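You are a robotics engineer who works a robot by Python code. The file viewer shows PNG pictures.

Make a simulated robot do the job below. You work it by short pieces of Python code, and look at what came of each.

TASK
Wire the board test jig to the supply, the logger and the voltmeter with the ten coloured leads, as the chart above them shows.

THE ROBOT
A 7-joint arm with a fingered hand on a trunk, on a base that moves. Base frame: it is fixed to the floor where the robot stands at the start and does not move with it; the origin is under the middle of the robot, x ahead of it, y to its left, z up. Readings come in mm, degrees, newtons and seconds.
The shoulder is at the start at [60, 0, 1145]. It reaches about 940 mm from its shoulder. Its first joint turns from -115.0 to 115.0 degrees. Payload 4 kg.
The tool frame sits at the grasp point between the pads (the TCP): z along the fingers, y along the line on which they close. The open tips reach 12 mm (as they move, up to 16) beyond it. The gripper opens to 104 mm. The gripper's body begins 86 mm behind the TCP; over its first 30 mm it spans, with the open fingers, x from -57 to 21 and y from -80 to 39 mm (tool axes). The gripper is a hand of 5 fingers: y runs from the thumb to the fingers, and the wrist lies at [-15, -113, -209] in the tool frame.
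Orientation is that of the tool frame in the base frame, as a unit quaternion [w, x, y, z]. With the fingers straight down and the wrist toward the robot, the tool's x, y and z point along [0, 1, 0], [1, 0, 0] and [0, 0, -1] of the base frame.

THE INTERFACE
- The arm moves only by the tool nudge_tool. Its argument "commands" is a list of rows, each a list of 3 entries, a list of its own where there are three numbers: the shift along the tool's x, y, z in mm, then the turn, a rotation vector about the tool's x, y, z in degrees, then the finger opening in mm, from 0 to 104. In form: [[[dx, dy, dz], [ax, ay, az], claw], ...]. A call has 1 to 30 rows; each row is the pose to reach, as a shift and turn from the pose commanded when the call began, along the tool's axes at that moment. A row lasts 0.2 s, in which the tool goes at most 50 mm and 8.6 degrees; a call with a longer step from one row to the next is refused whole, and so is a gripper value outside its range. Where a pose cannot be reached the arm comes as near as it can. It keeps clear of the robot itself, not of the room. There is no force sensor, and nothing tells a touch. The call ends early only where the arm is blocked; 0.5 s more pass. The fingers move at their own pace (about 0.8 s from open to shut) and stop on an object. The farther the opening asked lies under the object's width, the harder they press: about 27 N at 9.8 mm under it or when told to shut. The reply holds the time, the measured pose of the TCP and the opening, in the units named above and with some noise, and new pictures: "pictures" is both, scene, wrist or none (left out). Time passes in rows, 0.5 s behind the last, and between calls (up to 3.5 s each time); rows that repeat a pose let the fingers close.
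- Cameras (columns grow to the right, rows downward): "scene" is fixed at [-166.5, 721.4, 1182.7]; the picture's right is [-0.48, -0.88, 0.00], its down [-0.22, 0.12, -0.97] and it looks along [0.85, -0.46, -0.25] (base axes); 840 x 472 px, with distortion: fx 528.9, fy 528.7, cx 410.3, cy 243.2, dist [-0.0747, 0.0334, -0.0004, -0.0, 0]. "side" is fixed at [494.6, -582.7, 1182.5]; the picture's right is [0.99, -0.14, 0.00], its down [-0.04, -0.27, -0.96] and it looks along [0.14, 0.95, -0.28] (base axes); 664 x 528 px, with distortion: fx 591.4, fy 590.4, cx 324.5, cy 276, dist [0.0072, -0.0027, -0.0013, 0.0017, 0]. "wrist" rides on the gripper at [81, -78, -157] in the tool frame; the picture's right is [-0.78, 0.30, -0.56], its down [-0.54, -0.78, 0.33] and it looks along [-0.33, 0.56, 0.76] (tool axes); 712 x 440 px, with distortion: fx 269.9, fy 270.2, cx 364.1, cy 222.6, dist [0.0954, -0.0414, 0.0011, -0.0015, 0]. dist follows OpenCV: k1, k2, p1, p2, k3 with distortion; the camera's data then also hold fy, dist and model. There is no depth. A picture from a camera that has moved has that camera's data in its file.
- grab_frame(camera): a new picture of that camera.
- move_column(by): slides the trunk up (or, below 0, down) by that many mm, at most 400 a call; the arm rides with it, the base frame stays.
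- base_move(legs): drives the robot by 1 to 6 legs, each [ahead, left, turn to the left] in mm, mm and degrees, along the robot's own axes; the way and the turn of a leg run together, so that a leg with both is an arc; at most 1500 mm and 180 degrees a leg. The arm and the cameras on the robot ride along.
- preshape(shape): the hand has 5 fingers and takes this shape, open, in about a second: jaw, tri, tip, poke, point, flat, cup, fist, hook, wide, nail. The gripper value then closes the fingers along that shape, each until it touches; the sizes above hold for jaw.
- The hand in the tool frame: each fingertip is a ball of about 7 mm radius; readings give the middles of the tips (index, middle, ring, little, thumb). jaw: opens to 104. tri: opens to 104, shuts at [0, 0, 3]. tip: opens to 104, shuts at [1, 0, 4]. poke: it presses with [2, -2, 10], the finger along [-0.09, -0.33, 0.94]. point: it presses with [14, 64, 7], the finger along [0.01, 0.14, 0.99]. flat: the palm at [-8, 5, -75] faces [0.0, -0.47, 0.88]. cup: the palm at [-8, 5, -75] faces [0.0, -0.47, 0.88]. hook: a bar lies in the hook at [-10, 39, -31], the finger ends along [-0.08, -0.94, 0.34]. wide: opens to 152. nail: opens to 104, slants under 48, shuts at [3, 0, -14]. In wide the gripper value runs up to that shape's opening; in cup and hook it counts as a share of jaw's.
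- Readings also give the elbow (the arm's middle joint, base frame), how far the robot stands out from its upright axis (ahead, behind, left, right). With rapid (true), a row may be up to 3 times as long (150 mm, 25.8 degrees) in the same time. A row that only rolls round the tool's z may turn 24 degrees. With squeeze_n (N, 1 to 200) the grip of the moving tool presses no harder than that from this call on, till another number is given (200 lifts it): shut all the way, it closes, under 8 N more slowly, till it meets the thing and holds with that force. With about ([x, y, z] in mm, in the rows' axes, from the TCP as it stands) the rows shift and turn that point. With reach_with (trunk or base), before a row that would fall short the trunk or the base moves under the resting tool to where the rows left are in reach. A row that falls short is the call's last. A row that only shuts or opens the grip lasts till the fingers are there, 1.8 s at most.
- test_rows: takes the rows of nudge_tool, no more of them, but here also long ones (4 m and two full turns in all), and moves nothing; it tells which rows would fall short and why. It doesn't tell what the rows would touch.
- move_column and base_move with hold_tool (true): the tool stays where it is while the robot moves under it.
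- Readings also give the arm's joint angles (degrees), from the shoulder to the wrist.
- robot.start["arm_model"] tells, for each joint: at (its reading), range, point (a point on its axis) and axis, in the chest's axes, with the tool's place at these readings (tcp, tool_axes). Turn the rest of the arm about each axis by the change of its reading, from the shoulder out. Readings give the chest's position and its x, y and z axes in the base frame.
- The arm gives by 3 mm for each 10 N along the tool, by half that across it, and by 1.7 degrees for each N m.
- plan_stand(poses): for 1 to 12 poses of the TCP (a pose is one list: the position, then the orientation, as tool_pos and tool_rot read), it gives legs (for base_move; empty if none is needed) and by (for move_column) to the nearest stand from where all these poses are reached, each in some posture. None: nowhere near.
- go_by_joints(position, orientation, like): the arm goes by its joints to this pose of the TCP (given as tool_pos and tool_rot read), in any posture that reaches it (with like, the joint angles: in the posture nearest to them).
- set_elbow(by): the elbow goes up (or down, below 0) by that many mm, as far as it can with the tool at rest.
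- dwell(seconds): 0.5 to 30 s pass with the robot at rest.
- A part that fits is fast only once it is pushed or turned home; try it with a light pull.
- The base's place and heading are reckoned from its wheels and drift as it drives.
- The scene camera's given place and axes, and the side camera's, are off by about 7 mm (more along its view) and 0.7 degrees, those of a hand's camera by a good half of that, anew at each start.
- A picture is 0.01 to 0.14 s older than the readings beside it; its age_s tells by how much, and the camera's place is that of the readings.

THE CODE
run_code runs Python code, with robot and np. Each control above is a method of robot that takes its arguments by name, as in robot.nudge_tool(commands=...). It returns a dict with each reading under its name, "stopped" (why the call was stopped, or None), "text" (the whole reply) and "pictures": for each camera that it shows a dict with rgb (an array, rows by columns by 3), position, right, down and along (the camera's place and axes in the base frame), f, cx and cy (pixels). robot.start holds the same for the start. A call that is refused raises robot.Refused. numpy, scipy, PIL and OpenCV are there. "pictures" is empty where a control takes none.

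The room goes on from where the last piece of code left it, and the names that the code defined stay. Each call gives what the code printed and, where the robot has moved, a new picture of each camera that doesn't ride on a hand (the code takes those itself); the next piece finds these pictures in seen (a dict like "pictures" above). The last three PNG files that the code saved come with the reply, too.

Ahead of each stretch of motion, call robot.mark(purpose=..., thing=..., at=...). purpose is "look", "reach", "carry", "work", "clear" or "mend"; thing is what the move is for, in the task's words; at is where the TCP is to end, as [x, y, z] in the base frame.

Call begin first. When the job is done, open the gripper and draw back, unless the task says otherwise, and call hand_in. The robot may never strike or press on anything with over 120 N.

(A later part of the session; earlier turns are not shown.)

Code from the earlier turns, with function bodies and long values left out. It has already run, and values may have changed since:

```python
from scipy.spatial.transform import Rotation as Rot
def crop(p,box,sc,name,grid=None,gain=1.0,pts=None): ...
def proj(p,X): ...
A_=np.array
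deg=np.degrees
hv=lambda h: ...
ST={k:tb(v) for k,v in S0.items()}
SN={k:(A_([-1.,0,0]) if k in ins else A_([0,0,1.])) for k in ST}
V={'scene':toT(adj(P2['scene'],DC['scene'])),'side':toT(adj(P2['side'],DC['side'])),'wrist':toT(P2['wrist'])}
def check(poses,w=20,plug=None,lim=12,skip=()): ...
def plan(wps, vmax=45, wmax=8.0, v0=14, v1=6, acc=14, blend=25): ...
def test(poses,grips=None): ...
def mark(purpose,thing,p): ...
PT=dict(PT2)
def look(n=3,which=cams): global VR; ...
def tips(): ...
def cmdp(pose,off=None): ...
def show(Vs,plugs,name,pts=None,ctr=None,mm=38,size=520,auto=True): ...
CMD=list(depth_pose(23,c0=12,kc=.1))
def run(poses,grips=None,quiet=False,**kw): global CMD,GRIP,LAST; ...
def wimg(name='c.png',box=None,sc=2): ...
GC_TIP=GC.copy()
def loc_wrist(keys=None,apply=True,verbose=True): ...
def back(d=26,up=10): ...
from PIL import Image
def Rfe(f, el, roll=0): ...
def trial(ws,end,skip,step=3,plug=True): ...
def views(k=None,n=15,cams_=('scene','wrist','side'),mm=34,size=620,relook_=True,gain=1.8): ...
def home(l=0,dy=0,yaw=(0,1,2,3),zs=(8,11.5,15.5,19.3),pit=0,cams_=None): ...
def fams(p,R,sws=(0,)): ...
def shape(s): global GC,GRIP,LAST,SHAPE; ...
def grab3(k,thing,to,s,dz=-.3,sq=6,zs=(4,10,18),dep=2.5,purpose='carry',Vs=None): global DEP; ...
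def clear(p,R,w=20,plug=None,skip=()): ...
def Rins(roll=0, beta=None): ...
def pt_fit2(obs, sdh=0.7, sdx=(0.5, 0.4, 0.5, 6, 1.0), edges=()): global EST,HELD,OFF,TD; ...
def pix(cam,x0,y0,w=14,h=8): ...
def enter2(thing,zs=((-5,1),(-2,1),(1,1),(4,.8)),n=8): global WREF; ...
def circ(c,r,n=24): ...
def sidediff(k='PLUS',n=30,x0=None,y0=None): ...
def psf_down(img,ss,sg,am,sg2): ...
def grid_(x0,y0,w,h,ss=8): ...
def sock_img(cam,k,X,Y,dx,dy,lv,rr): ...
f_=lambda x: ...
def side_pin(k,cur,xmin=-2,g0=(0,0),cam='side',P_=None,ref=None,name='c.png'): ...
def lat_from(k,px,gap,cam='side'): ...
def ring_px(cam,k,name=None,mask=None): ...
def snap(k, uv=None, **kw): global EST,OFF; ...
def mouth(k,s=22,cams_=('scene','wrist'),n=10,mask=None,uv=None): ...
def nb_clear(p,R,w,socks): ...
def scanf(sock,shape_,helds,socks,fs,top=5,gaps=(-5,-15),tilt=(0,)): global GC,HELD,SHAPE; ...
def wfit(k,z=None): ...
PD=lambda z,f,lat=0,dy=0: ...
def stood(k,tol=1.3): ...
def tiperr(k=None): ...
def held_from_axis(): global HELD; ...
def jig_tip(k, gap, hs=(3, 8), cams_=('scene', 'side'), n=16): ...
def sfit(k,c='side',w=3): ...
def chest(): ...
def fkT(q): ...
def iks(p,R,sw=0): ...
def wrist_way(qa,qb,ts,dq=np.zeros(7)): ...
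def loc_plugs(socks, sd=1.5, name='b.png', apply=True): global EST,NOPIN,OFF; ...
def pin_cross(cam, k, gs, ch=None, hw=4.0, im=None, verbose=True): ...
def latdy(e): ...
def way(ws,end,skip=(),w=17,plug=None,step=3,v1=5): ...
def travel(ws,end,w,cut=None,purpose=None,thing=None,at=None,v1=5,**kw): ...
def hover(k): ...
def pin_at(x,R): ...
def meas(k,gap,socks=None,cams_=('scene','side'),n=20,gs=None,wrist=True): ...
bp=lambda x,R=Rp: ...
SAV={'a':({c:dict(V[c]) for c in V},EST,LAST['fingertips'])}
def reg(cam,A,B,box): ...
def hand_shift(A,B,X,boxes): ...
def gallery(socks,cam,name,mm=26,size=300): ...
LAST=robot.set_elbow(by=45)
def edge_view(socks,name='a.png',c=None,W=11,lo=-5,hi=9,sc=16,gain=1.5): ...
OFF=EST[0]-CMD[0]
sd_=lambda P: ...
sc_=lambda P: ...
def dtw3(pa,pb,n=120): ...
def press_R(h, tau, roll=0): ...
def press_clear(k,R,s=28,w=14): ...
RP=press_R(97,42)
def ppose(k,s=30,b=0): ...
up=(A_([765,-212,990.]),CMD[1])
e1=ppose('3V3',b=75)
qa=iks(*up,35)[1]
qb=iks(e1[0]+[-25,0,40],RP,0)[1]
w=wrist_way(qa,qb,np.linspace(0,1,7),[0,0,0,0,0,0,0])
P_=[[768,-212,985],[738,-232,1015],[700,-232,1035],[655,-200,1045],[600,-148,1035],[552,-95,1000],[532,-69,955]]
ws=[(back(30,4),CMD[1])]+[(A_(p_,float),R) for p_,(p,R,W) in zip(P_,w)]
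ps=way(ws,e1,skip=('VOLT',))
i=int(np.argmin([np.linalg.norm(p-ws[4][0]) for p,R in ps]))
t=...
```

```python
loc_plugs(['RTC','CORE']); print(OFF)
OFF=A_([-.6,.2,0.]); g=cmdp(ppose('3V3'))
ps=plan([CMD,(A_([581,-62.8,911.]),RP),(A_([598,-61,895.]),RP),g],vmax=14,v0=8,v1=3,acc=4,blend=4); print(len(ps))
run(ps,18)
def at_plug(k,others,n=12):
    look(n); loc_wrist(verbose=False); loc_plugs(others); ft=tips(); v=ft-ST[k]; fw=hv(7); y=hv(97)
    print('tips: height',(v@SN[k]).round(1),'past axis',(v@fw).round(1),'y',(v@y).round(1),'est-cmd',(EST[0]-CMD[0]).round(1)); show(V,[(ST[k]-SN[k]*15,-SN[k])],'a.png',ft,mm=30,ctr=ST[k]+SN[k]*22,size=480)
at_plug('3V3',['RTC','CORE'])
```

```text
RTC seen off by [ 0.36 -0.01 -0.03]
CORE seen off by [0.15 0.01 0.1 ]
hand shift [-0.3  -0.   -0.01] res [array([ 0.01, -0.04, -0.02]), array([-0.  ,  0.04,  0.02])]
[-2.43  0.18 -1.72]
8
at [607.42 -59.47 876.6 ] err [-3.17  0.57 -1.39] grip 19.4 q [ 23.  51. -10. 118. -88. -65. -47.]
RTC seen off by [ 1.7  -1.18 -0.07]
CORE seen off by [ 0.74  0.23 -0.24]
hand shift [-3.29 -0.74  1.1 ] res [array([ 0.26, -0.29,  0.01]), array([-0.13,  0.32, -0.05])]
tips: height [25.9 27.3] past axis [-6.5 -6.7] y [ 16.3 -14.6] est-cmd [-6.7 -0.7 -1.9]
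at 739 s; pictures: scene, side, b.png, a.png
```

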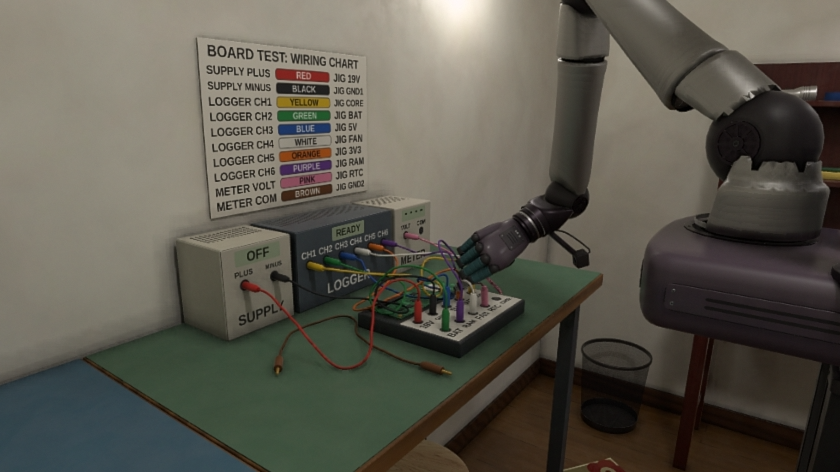

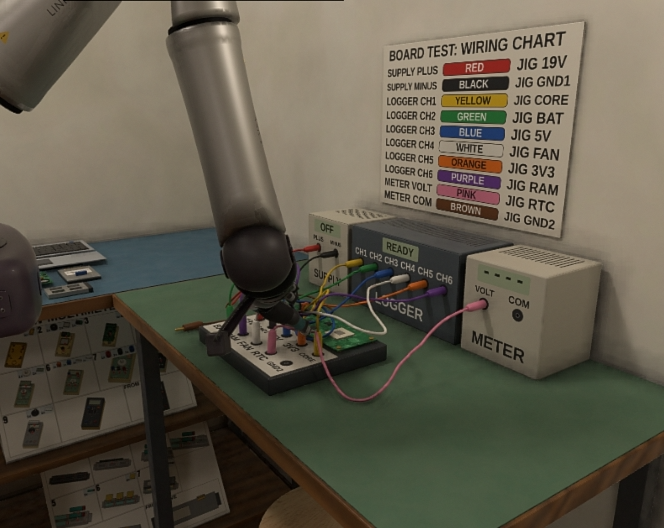

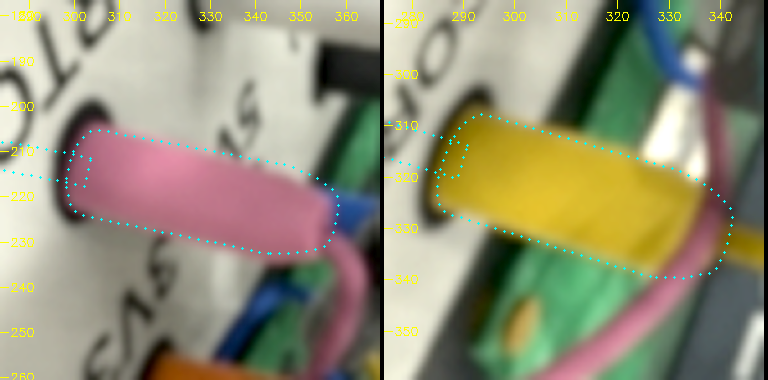

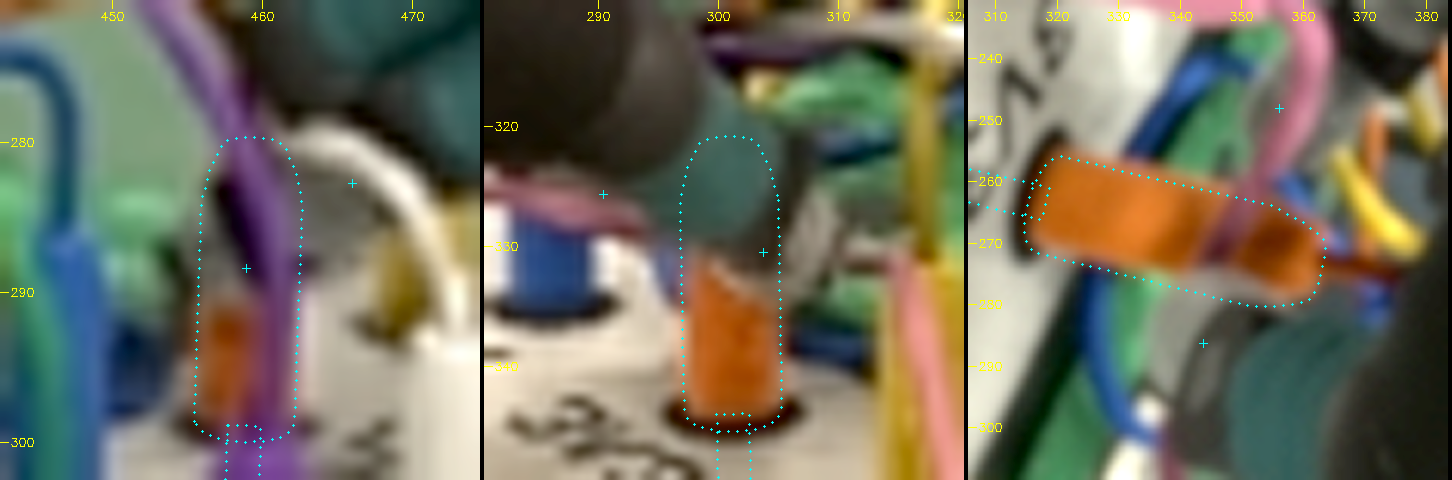

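```python
look(30); print(EST[0]-CMD[0]); 
try: print(ring_px('wrist','GND2'))
except Exception as e: print(e)
crop(np.clip(V['wrist']['rgb'],0,255).astype('uint8'),(250,170,420,370),6,'a.png',grid=10,gain=1.8,pts=proj(V['wrist'],tips()))
crop(np.clip(V['side']['rgb'],0,255).astype('uint8'),(235,280,345,370),11,'b.png',grid=10,gain=1.8,pts=proj(V['side'],tips()))
crop(np.clip(V['scene']['rgb'],0,255).astype('uint8'),(410,225,510,325),11,'c.png',grid=10,gain=1.8,pts=proj(V['scene'],tips()))
```

```text
[-2.89  0.46 -1.68]
wrist GND2 ring off px [2.99 0.97] rms 11.6 contrast 112
[262.94 270.02]
at 739 s; pictures: a.png, b.png, c.png
```

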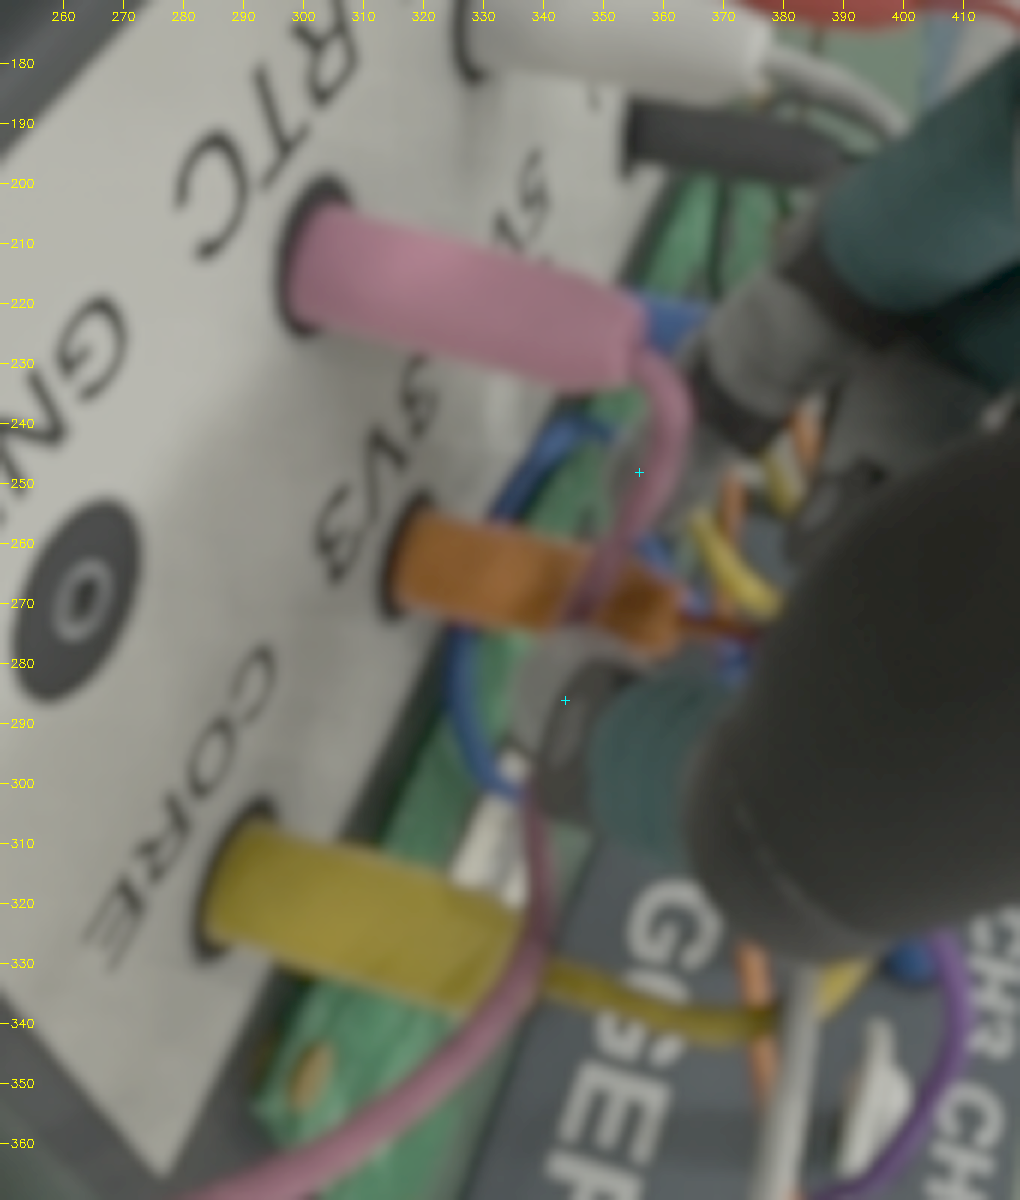

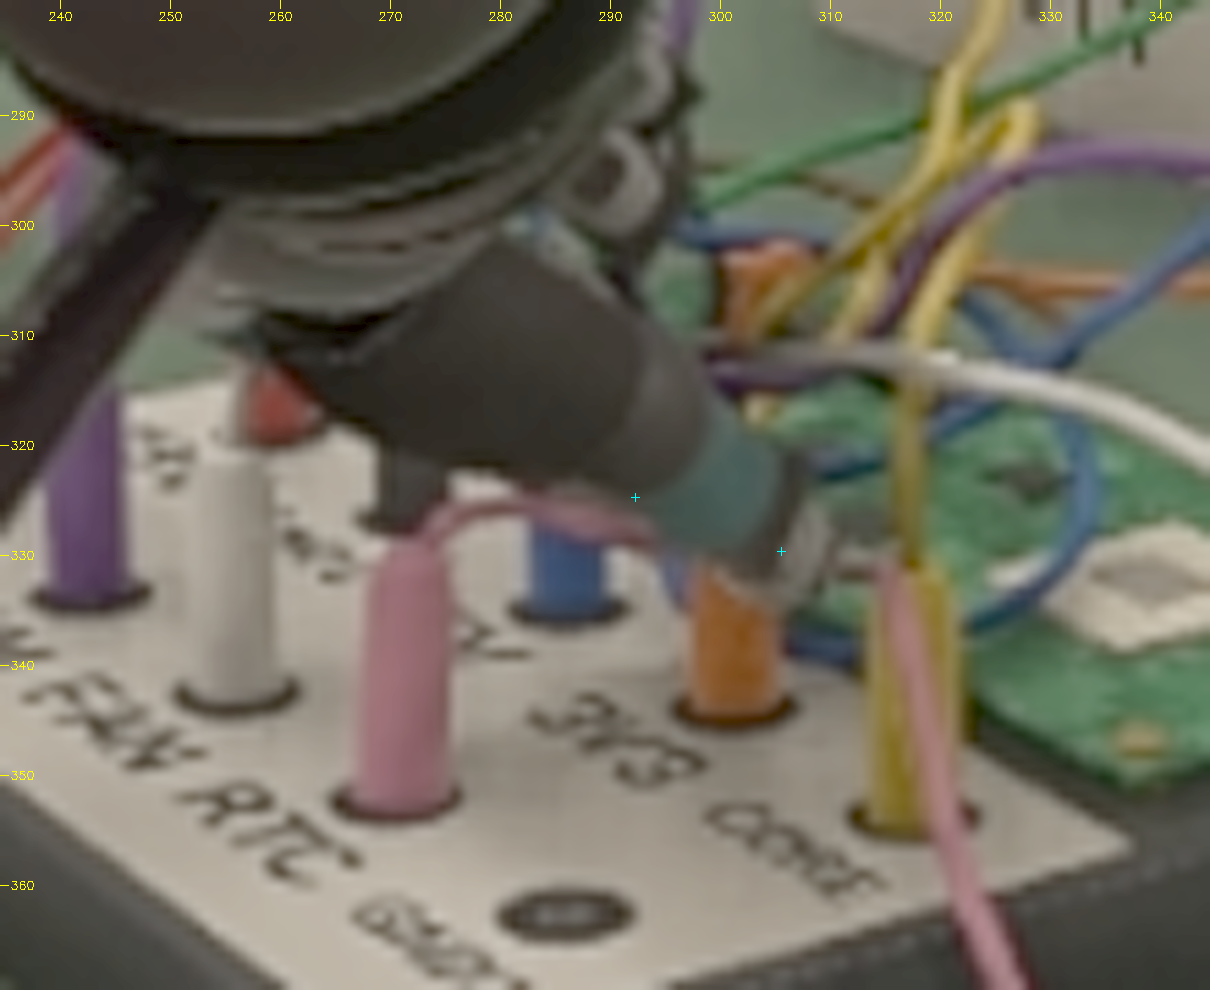

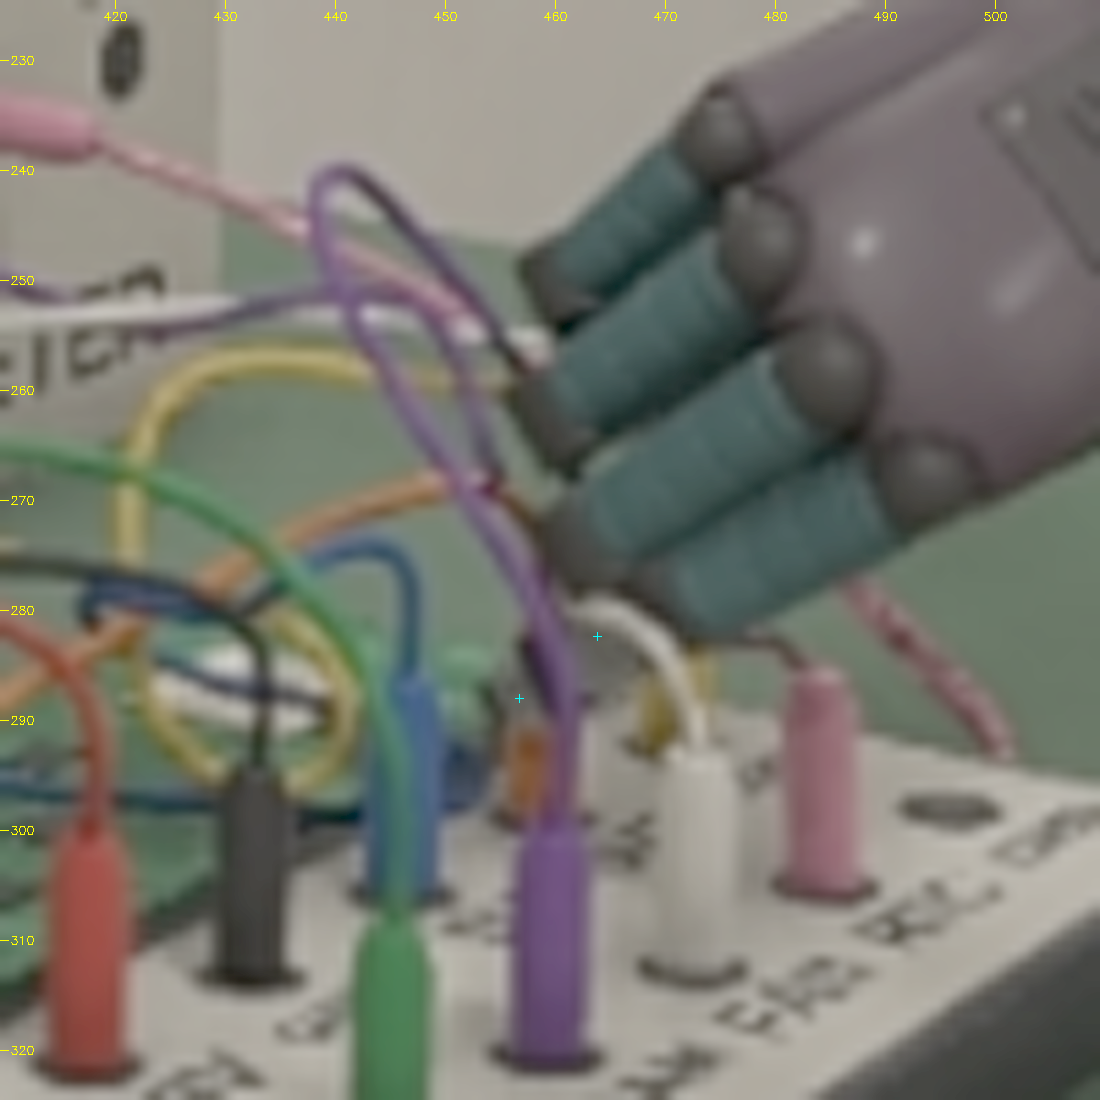

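```python
mark('work','press the orange plug home in jig 3V3',ppose('3V3',22)[0])
p0=CMD[0].copy(); fw=hv(7); yv=hv(97)
run([(p0+fw*3+[0,0,3]-yv*.5,RP),(p0+fw*5.5+[0,0,4.5]-yv*.8,RP)],18,quiet=True)
p1=CMD[0].copy()
run([(p1,RP)],0,squeeze_n=4,quiet=True); print(LAST['grip_width'],A_(LAST['fingertips'])[[0,4]])
run([(p1+[0,0,-3],RP),(p1+[0,0,-6.5],RP)],0,squeeze_n=4); print(A_(LAST['fingertips'])[[0,4]])
at_plug('3V3',['RTC','CORE'],20)
crop(np.clip(V['wrist']['rgb'],0,255).astype('uint8'),(290,200,410,340),7,'b.png',grid=10,gain=1.8,pts=proj(V['wrist'],tips()))
```

```text
9.9 [[  1.1  12.2   4.5]
 [  2.2 -10.7   2.3]]
at [613.15 -60.26 877.6 ] err [-2.99 -0.1   1.61] grip 9.8 q [ 23.  51. -10. 117. -88. -64. -46.]
[[  1.1  12.2   4.5]
 [  0.8 -11.    1.8]]
RTC seen off by [ 1.66 -0.93  0.26]
CORE seen off by [ 0.59  0.13 -0.04]
hand shift [-2.92 -0.7   0.75] res [array([ 0.26, -0.2 ,  0.12]), array([-0.14,  0.23, -0.15])]
tips: height [27.4 29.4] past axis [ 0.1 -1.7] y [ 11.2 -12. ] est-cmd [-6.2 -1.2  1.2]
at 742 s; pictures: scene, side, a.png, b.png
```

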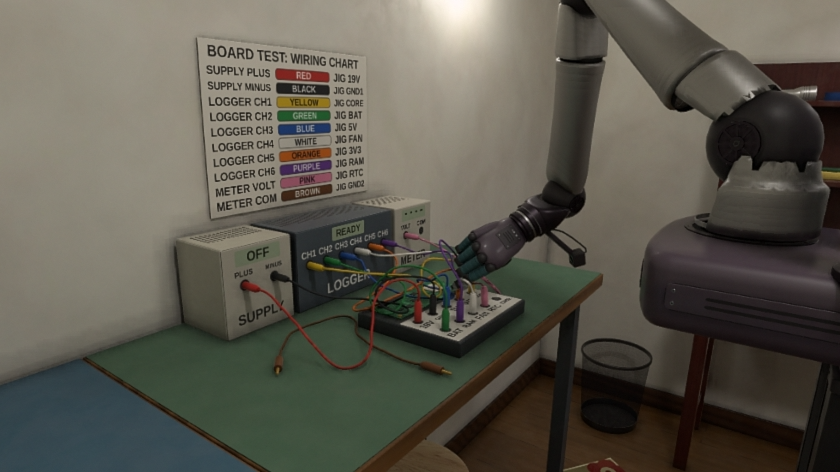

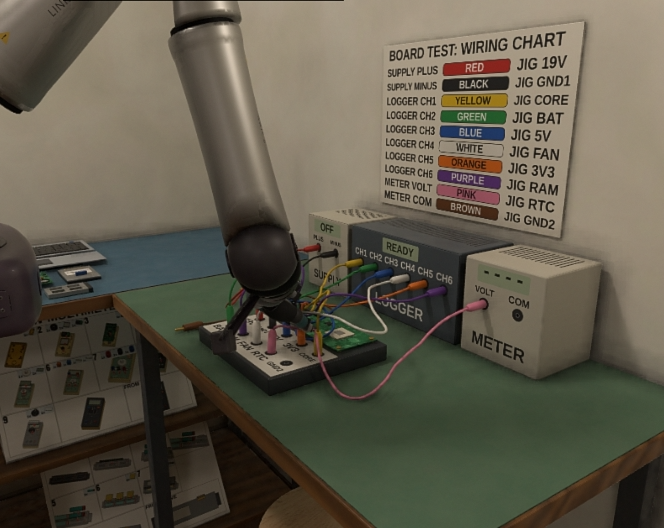

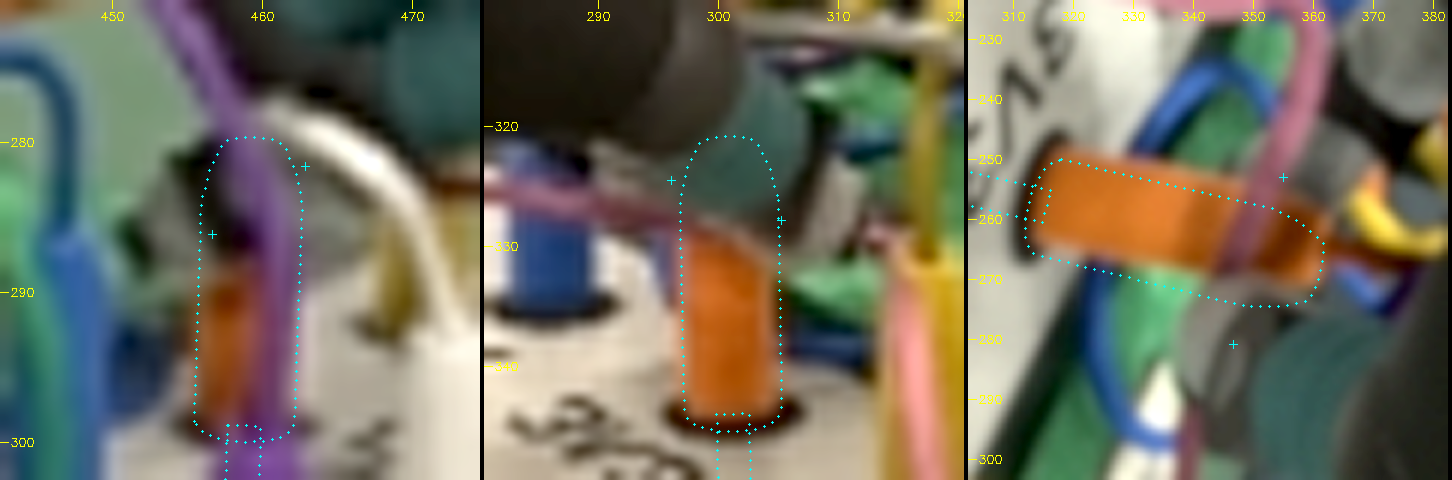

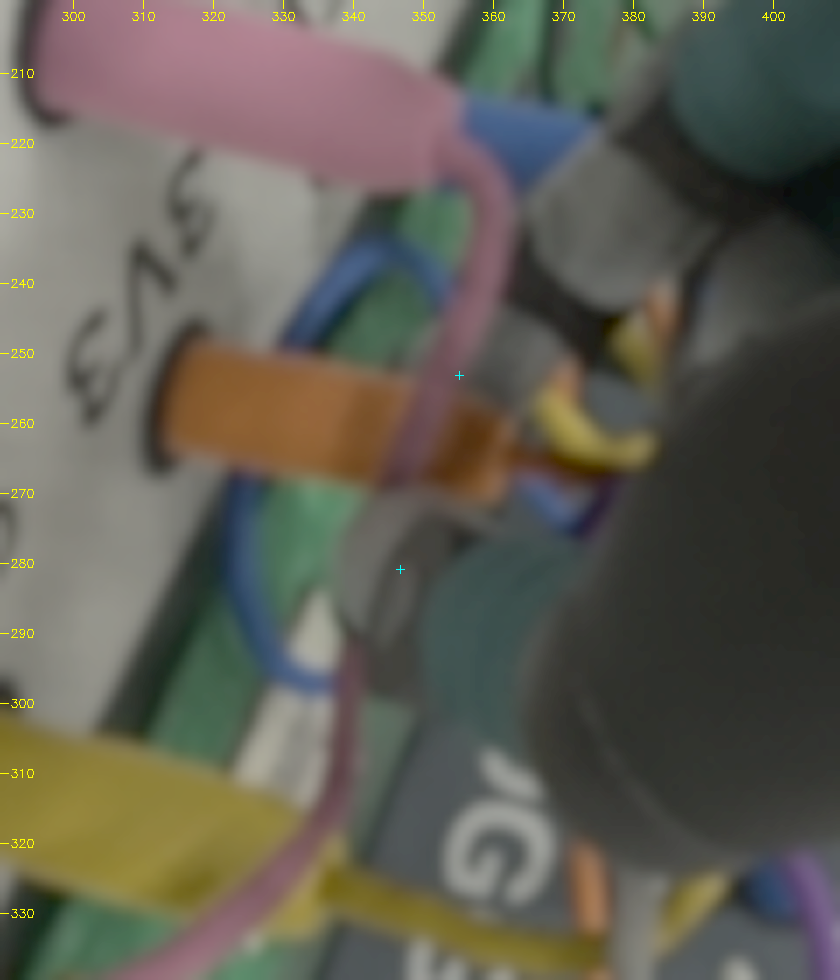

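```python
VA={c:dict(V[c]) for c in V}
p2=CMD[0].copy()
run([(p2,RP),(p2+fw*.5+[0,0,-3],RP),(p2+fw*1+[0,0,-6],RP)],0,squeeze_n=27); print(A_(LAST['fingertips'])[[0,4]])
at_plug('3V3',['RTC','CORE'],20)
edge_view(['3V3','RTC','CORE'],'b.png',hi=38,sc=14)
```

```text
at [615.3  -60.19 874.3 ] err [-1.84 -0.15  4.31] grip 8.4 q [ 23.  52. -10. 116. -88. -65. -47.]
[[ 0.9 10.7  4.3]
 [-0.8 -7.   1.1]]
RTC seen off by [ 1.67 -0.95  0.14]
CORE seen off by [ 0.57  0.26 -0.21]
hand shift [-3.08 -0.86  0.93] res [array([ 0.27, -0.21,  0.13]), array([-0.15,  0.25, -0.16])]
tips: height [24.6 27.9] past axis [1.5 0.2] y [ 9.8 -7.9] est-cmd [-5.9 -1.   4.1]
at 743 s; pictures: scene, side, a.png, b.png
```

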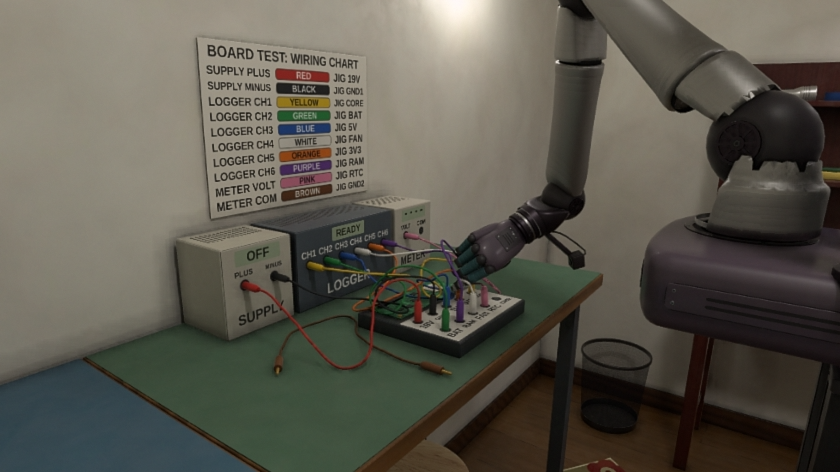

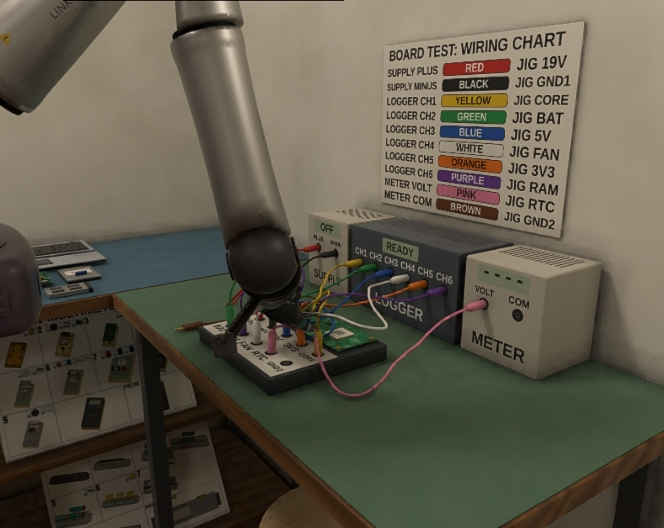

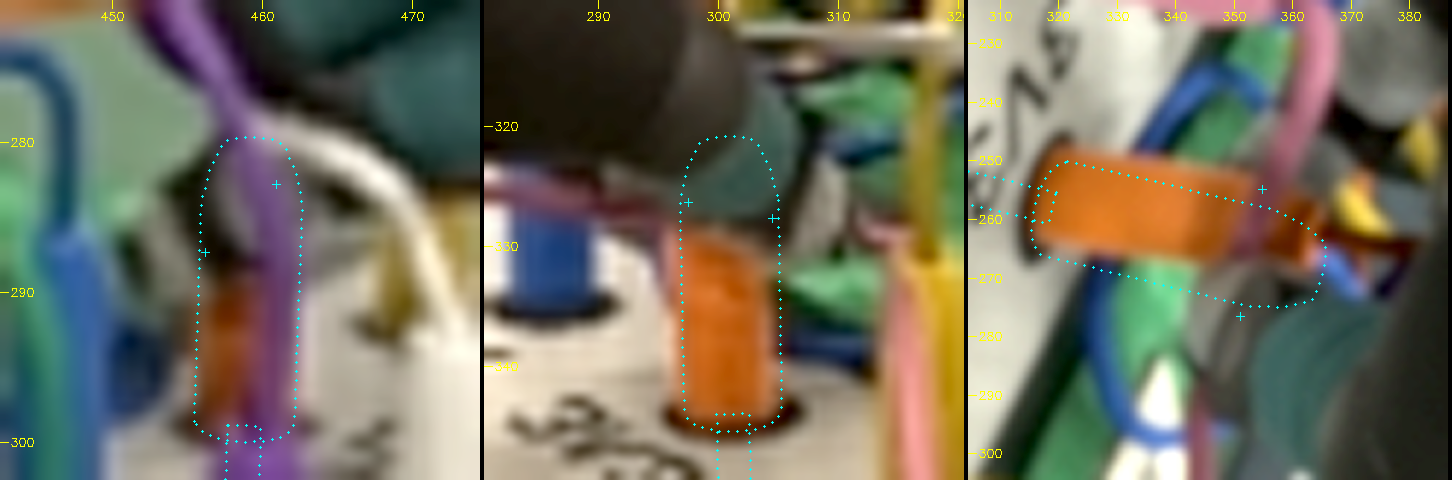

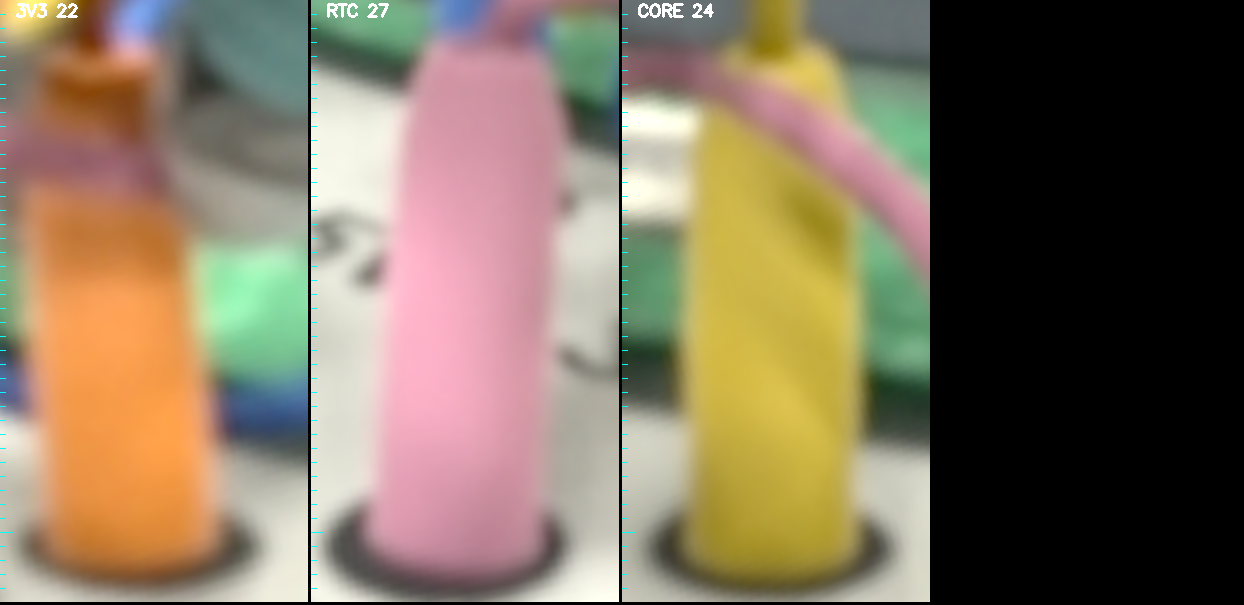

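```python
VB={c:dict(V[c]) for c in V}
p3=CMD[0].copy()
run([(p3-yv*1.7,RP),(p3-yv*3.3+[0,0,-1.5],RP)],0,squeeze_n=27); print(A_(LAST['fingertips'])[[0,4]])
at_plug('3V3',['RTC','CORE'],20)
edge_view(['3V3','RTC','CORE'],'b.png',hi=38,sc=14)
def base_cmp(k,Vs,name='c.png',cam='side',sc=40):
    uv=proj(Vs[0][cam],ST[k])[0]; x0,y0=int(uv[0])-8,int(uv[1])-8
    Image.fromarray(np.hstack([crop(np.clip(v[cam]['rgb'],0,255).astype('uint8'),(x0,y0,x0+17,y0+14),22,None,None,1.4) for v in Vs])).save(name)
    for v in Vs: print(v[cam]['rgb'][y0+7:y0+14,x0+7:x0+10].mean((1,2)).round())
base_cmp('3V3',[SAV['pre'],VA,VB,V])
```

```text
at [615.62 -60.68 874.9 ] err [-1.92  2.63  6.41] grip 8.0 q [ 23.  52. -10. 116. -88. -65. -46.]
[[ 0.6 12.7  3.4]
 [-0.8 -7.   1.1]]
RTC seen off by [ 1.88 -0.99  0.16]
CORE seen off by [ 0.72  0.2  -0.25]
hand shift [-3.26 -0.84  0.93] res [array([ 0.3 , -0.21,  0.16]), array([-0.17,  0.25, -0.2 ])]
tips: height [25.2 27.7] past axis [1.3 0.5] y [10.9 -8.9] est-cmd [-5.9  1.3  5.4]
[ 52.  48.  22.  47. 106. 116. 122.]
[43. 38. 13. 26. 64. 72. 76.]
[43. 42. 23. 28. 67. 75. 76.]
[43. 42. 25. 27. 65. 73. 75.]
at 744 s; pictures: scene, side, a.png, b.png, c.png
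```

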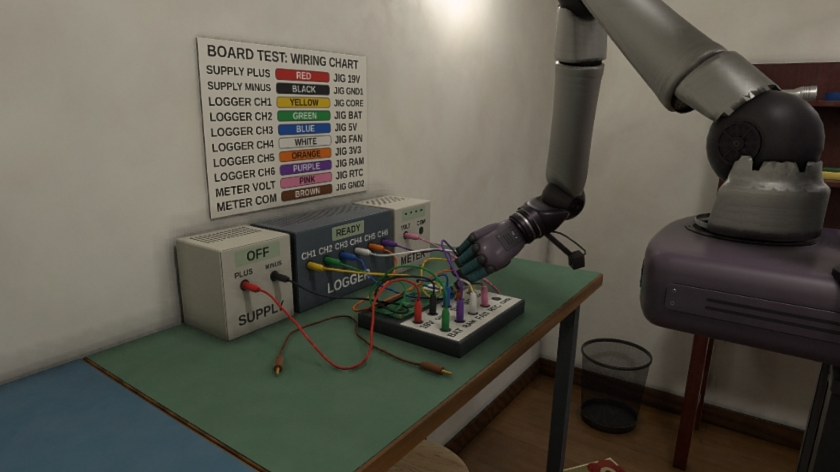

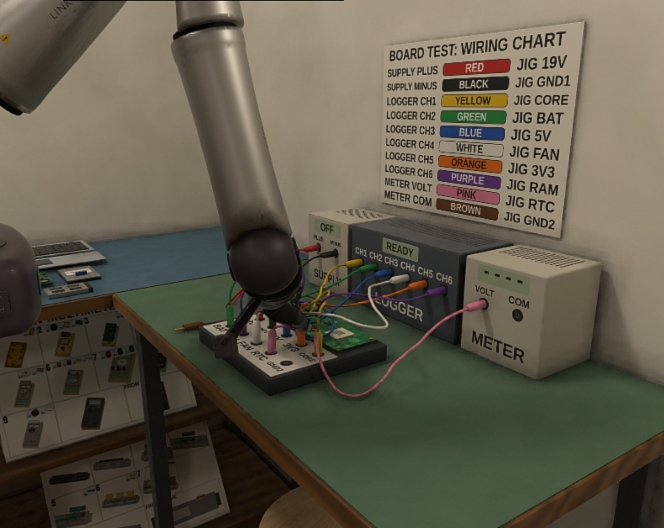

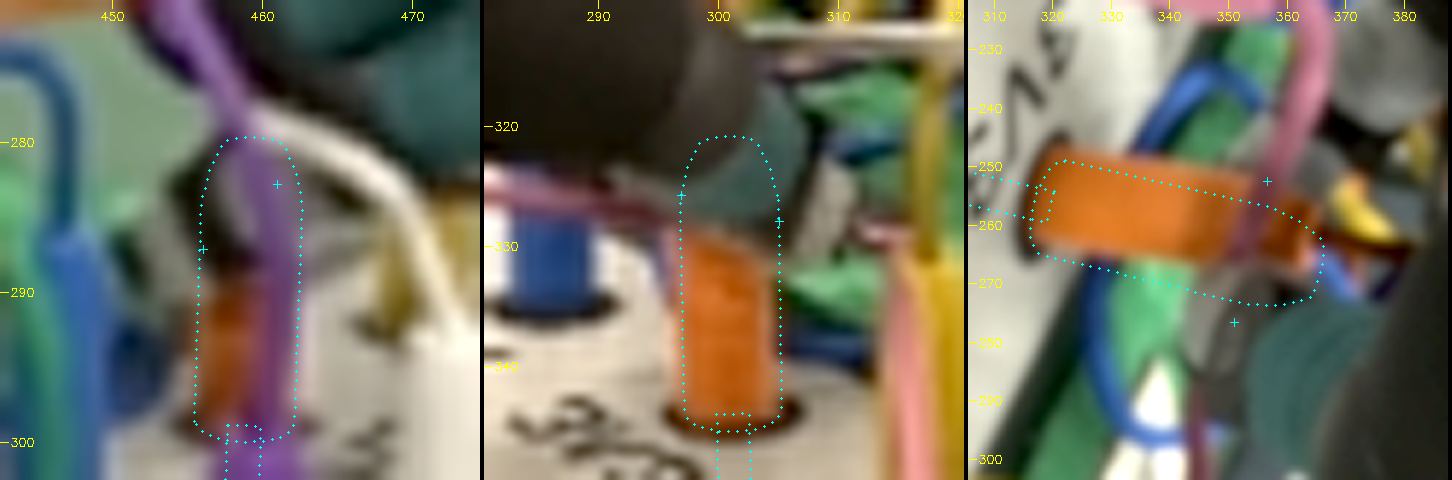

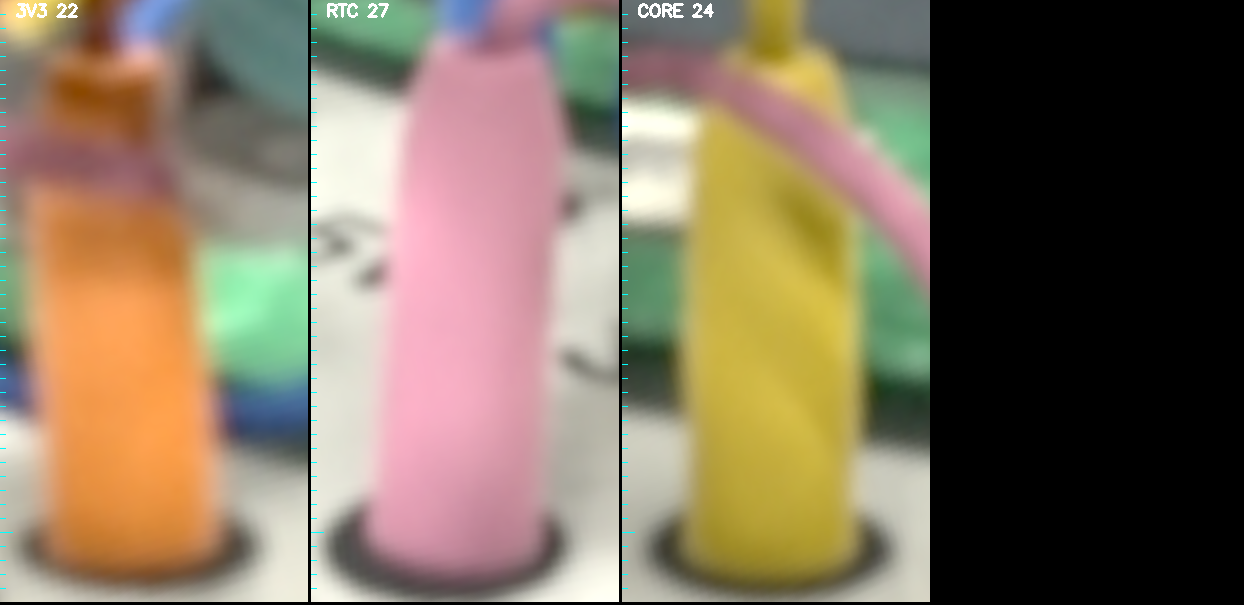

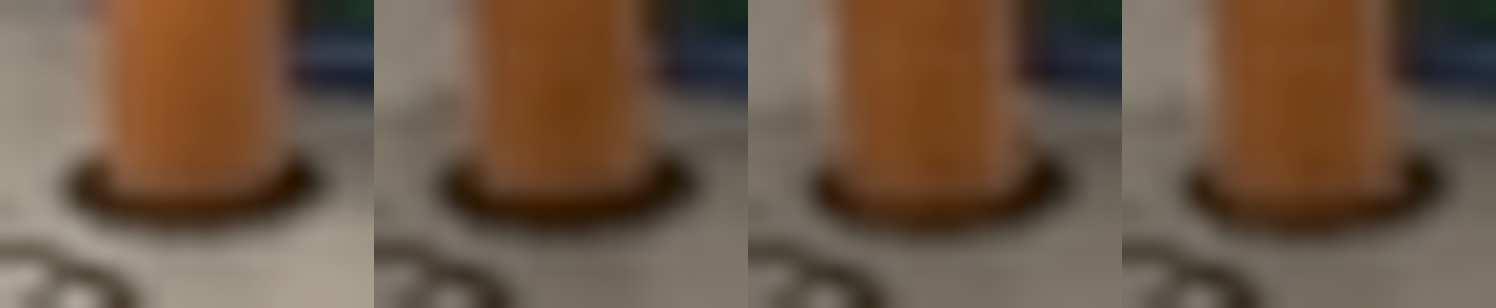

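```python
VC={c:dict(V[c]) for c in V}
p4=CMD[0].copy()
run([(p4+fw*1.5+yv*.3,RP),(p4+fw*3.2+yv*.6,RP)],0,squeeze_n=27); print(A_(LAST['fingertips'])[[0,4]])
at_plug('3V3',['RTC','CORE'],20)
edge_view(['3V3','RTC','CORE'],'b.png',hi=38,sc=14)
base_cmp('3V3',[SAV['pre'],VA,VC,V])
```

```text
at [615.58 -61.44 873.1 ] err [-5.06  0.89  4.61] grip 8.0 q [ 23.  52. -10. 116. -88. -65. -46.]
[[ 0.6 12.7  3.4]
 [ 0.6 -6.1  1.6]]
RTC seen off by [ 1.88 -1.11  0.16]
CORE seen off by [ 0.75  0.23 -0.22]
hand shift [-3.39 -0.9   0.99] res [array([ 0.3 , -0.23,  0.13]), array([-0.16,  0.27, -0.17])]
tips: height [24.8 25.9] past axis [2.1 0.8] y [10.2 -8.6] est-cmd [-8.1 -0.2  5. ]
[ 52.  48.  22.  47. 106. 116. 122.]
[43. 38. 13. 26. 64. 72. 76.]
[43. 42. 25. 27. 65. 73. 75.]
[43. 42. 26. 27. 64. 71. 74.]
at 745 s; pictures: scene, side, a.png, b.png, c.png
```

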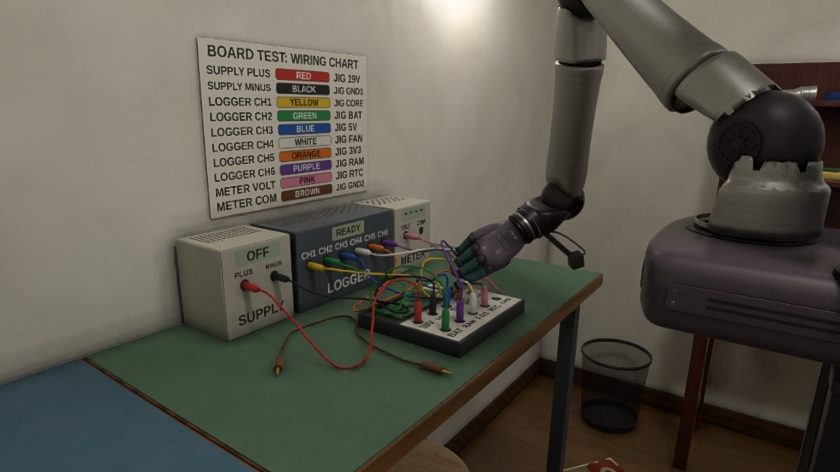

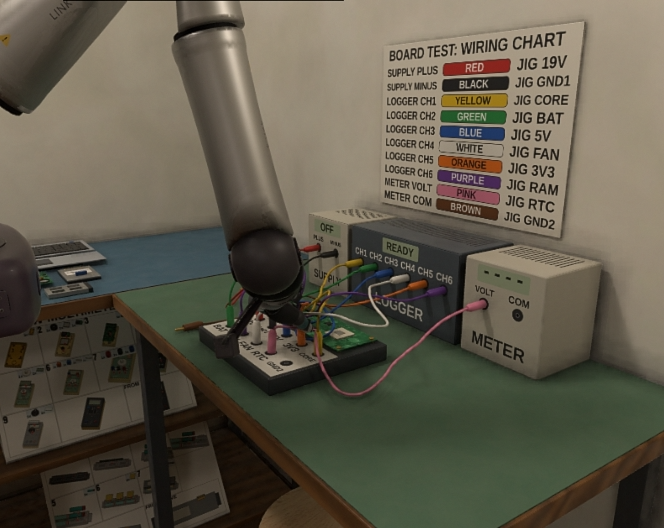

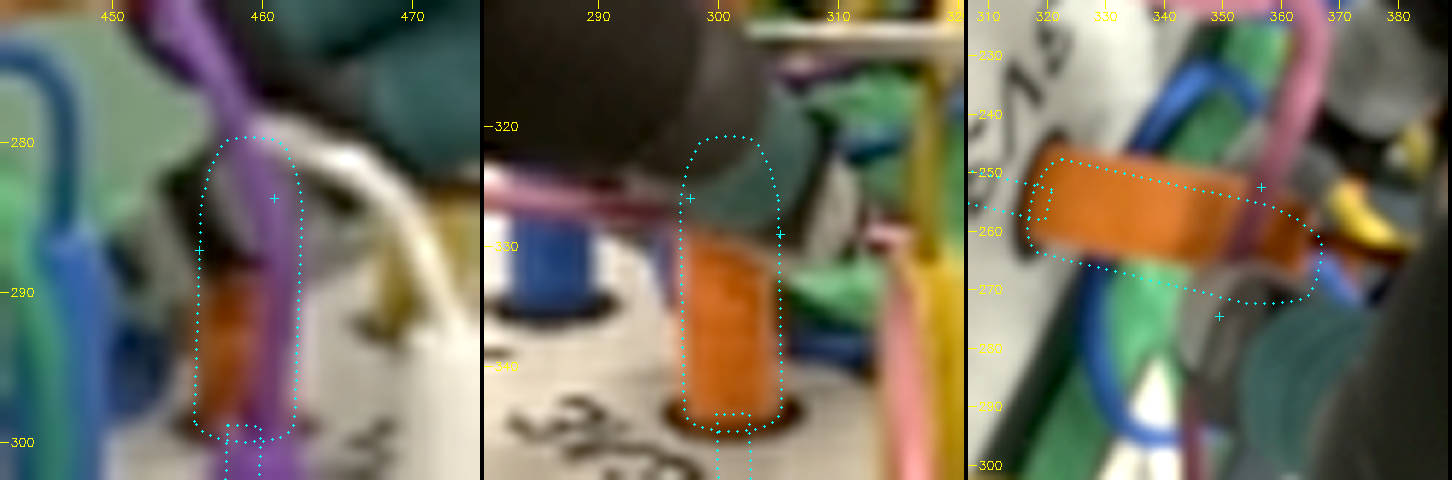

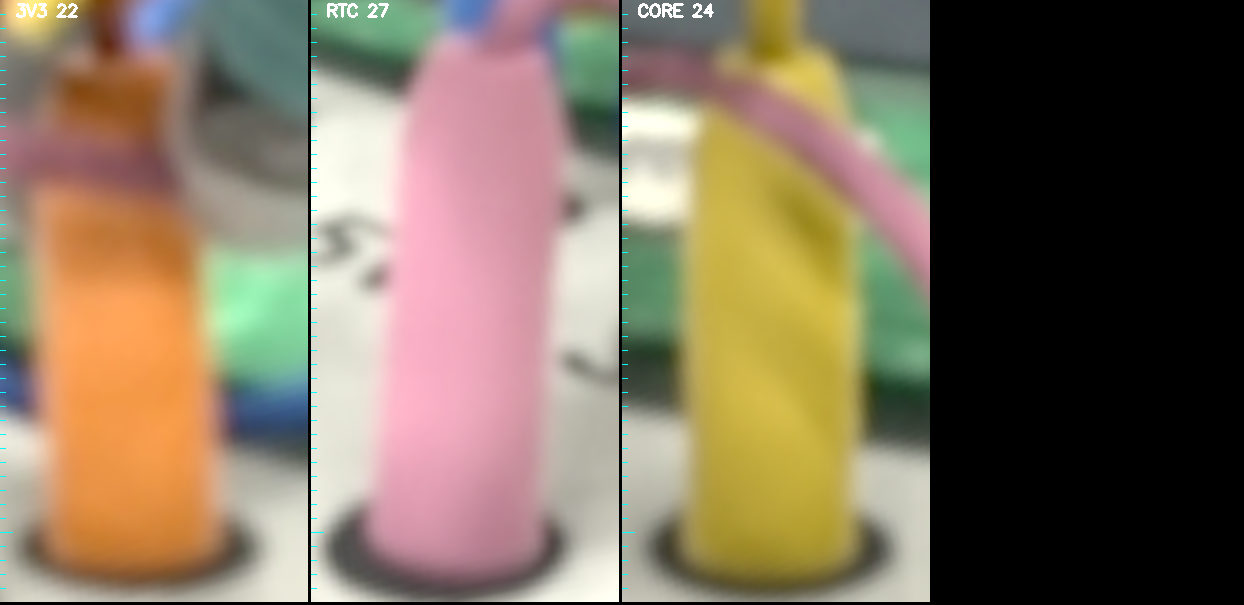

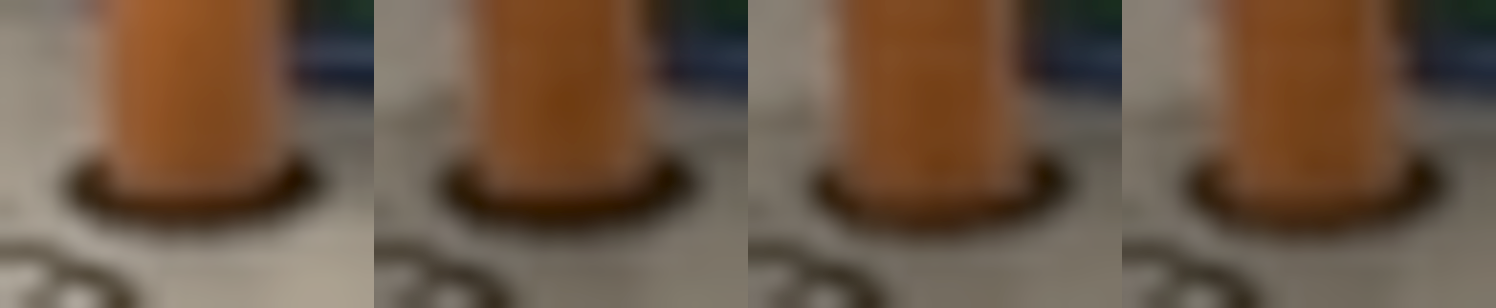

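```python
mark('clear','orange plug in jig 3V3',A_([560,-55,935.]))
pn=A_([616.,-61,876.]); run([(pn,RP)],18,quiet=True)
ps=plan([CMD,(A_([598,-62,894.]),RP),(A_([572,-63,922.]),RP),(A_([556,-50,945.]),RP),(A_([565,-23,952.]),RP)],vmax=22,v0=6,v1=6,acc=6,blend=6); print(len(ps))
run(ps,18); look(30); loc_wrist(); print(EST[0]-CMD[0])
base_cmp('3V3',[SAV['pre'],V],'c.png'); base_cmp('CORE',[SAV['pre'],V],'b.png')
crop(np.clip(V['side']['rgb'],0,255).astype('uint8'),(190,230,400,380),5,'a.png',grid=10,gain=1.4)
crop(np.clip(V['wrist']['rgb'],0,255).astype('uint8'),(200,140,440,400),4,'b.png',grid=20,gain=1.5)
```

```text
9
at [564.01 -22.08 950.8 ] err [-0.99  0.92 -1.2 ] grip 19.1 q [ 20.  33. -11. 131. -91. -63. -43.]
loc ['GND2'] -> [-0.47 -0.09 -0.49  0.01  0.02 -0.02] max res px 0.0
[-1.82  0.65 -1.85]
[ 52.  48.  22.  47. 106. 116. 122.]
[45. 43. 28. 33. 77. 87. 88.]
[ 66.  63.  57.  43.  55. 120. 133.]
[48. 46. 40. 30. 39. 85. 94.]
at 748 s; pictures: scene, side, c.png, a.png, b.png
```

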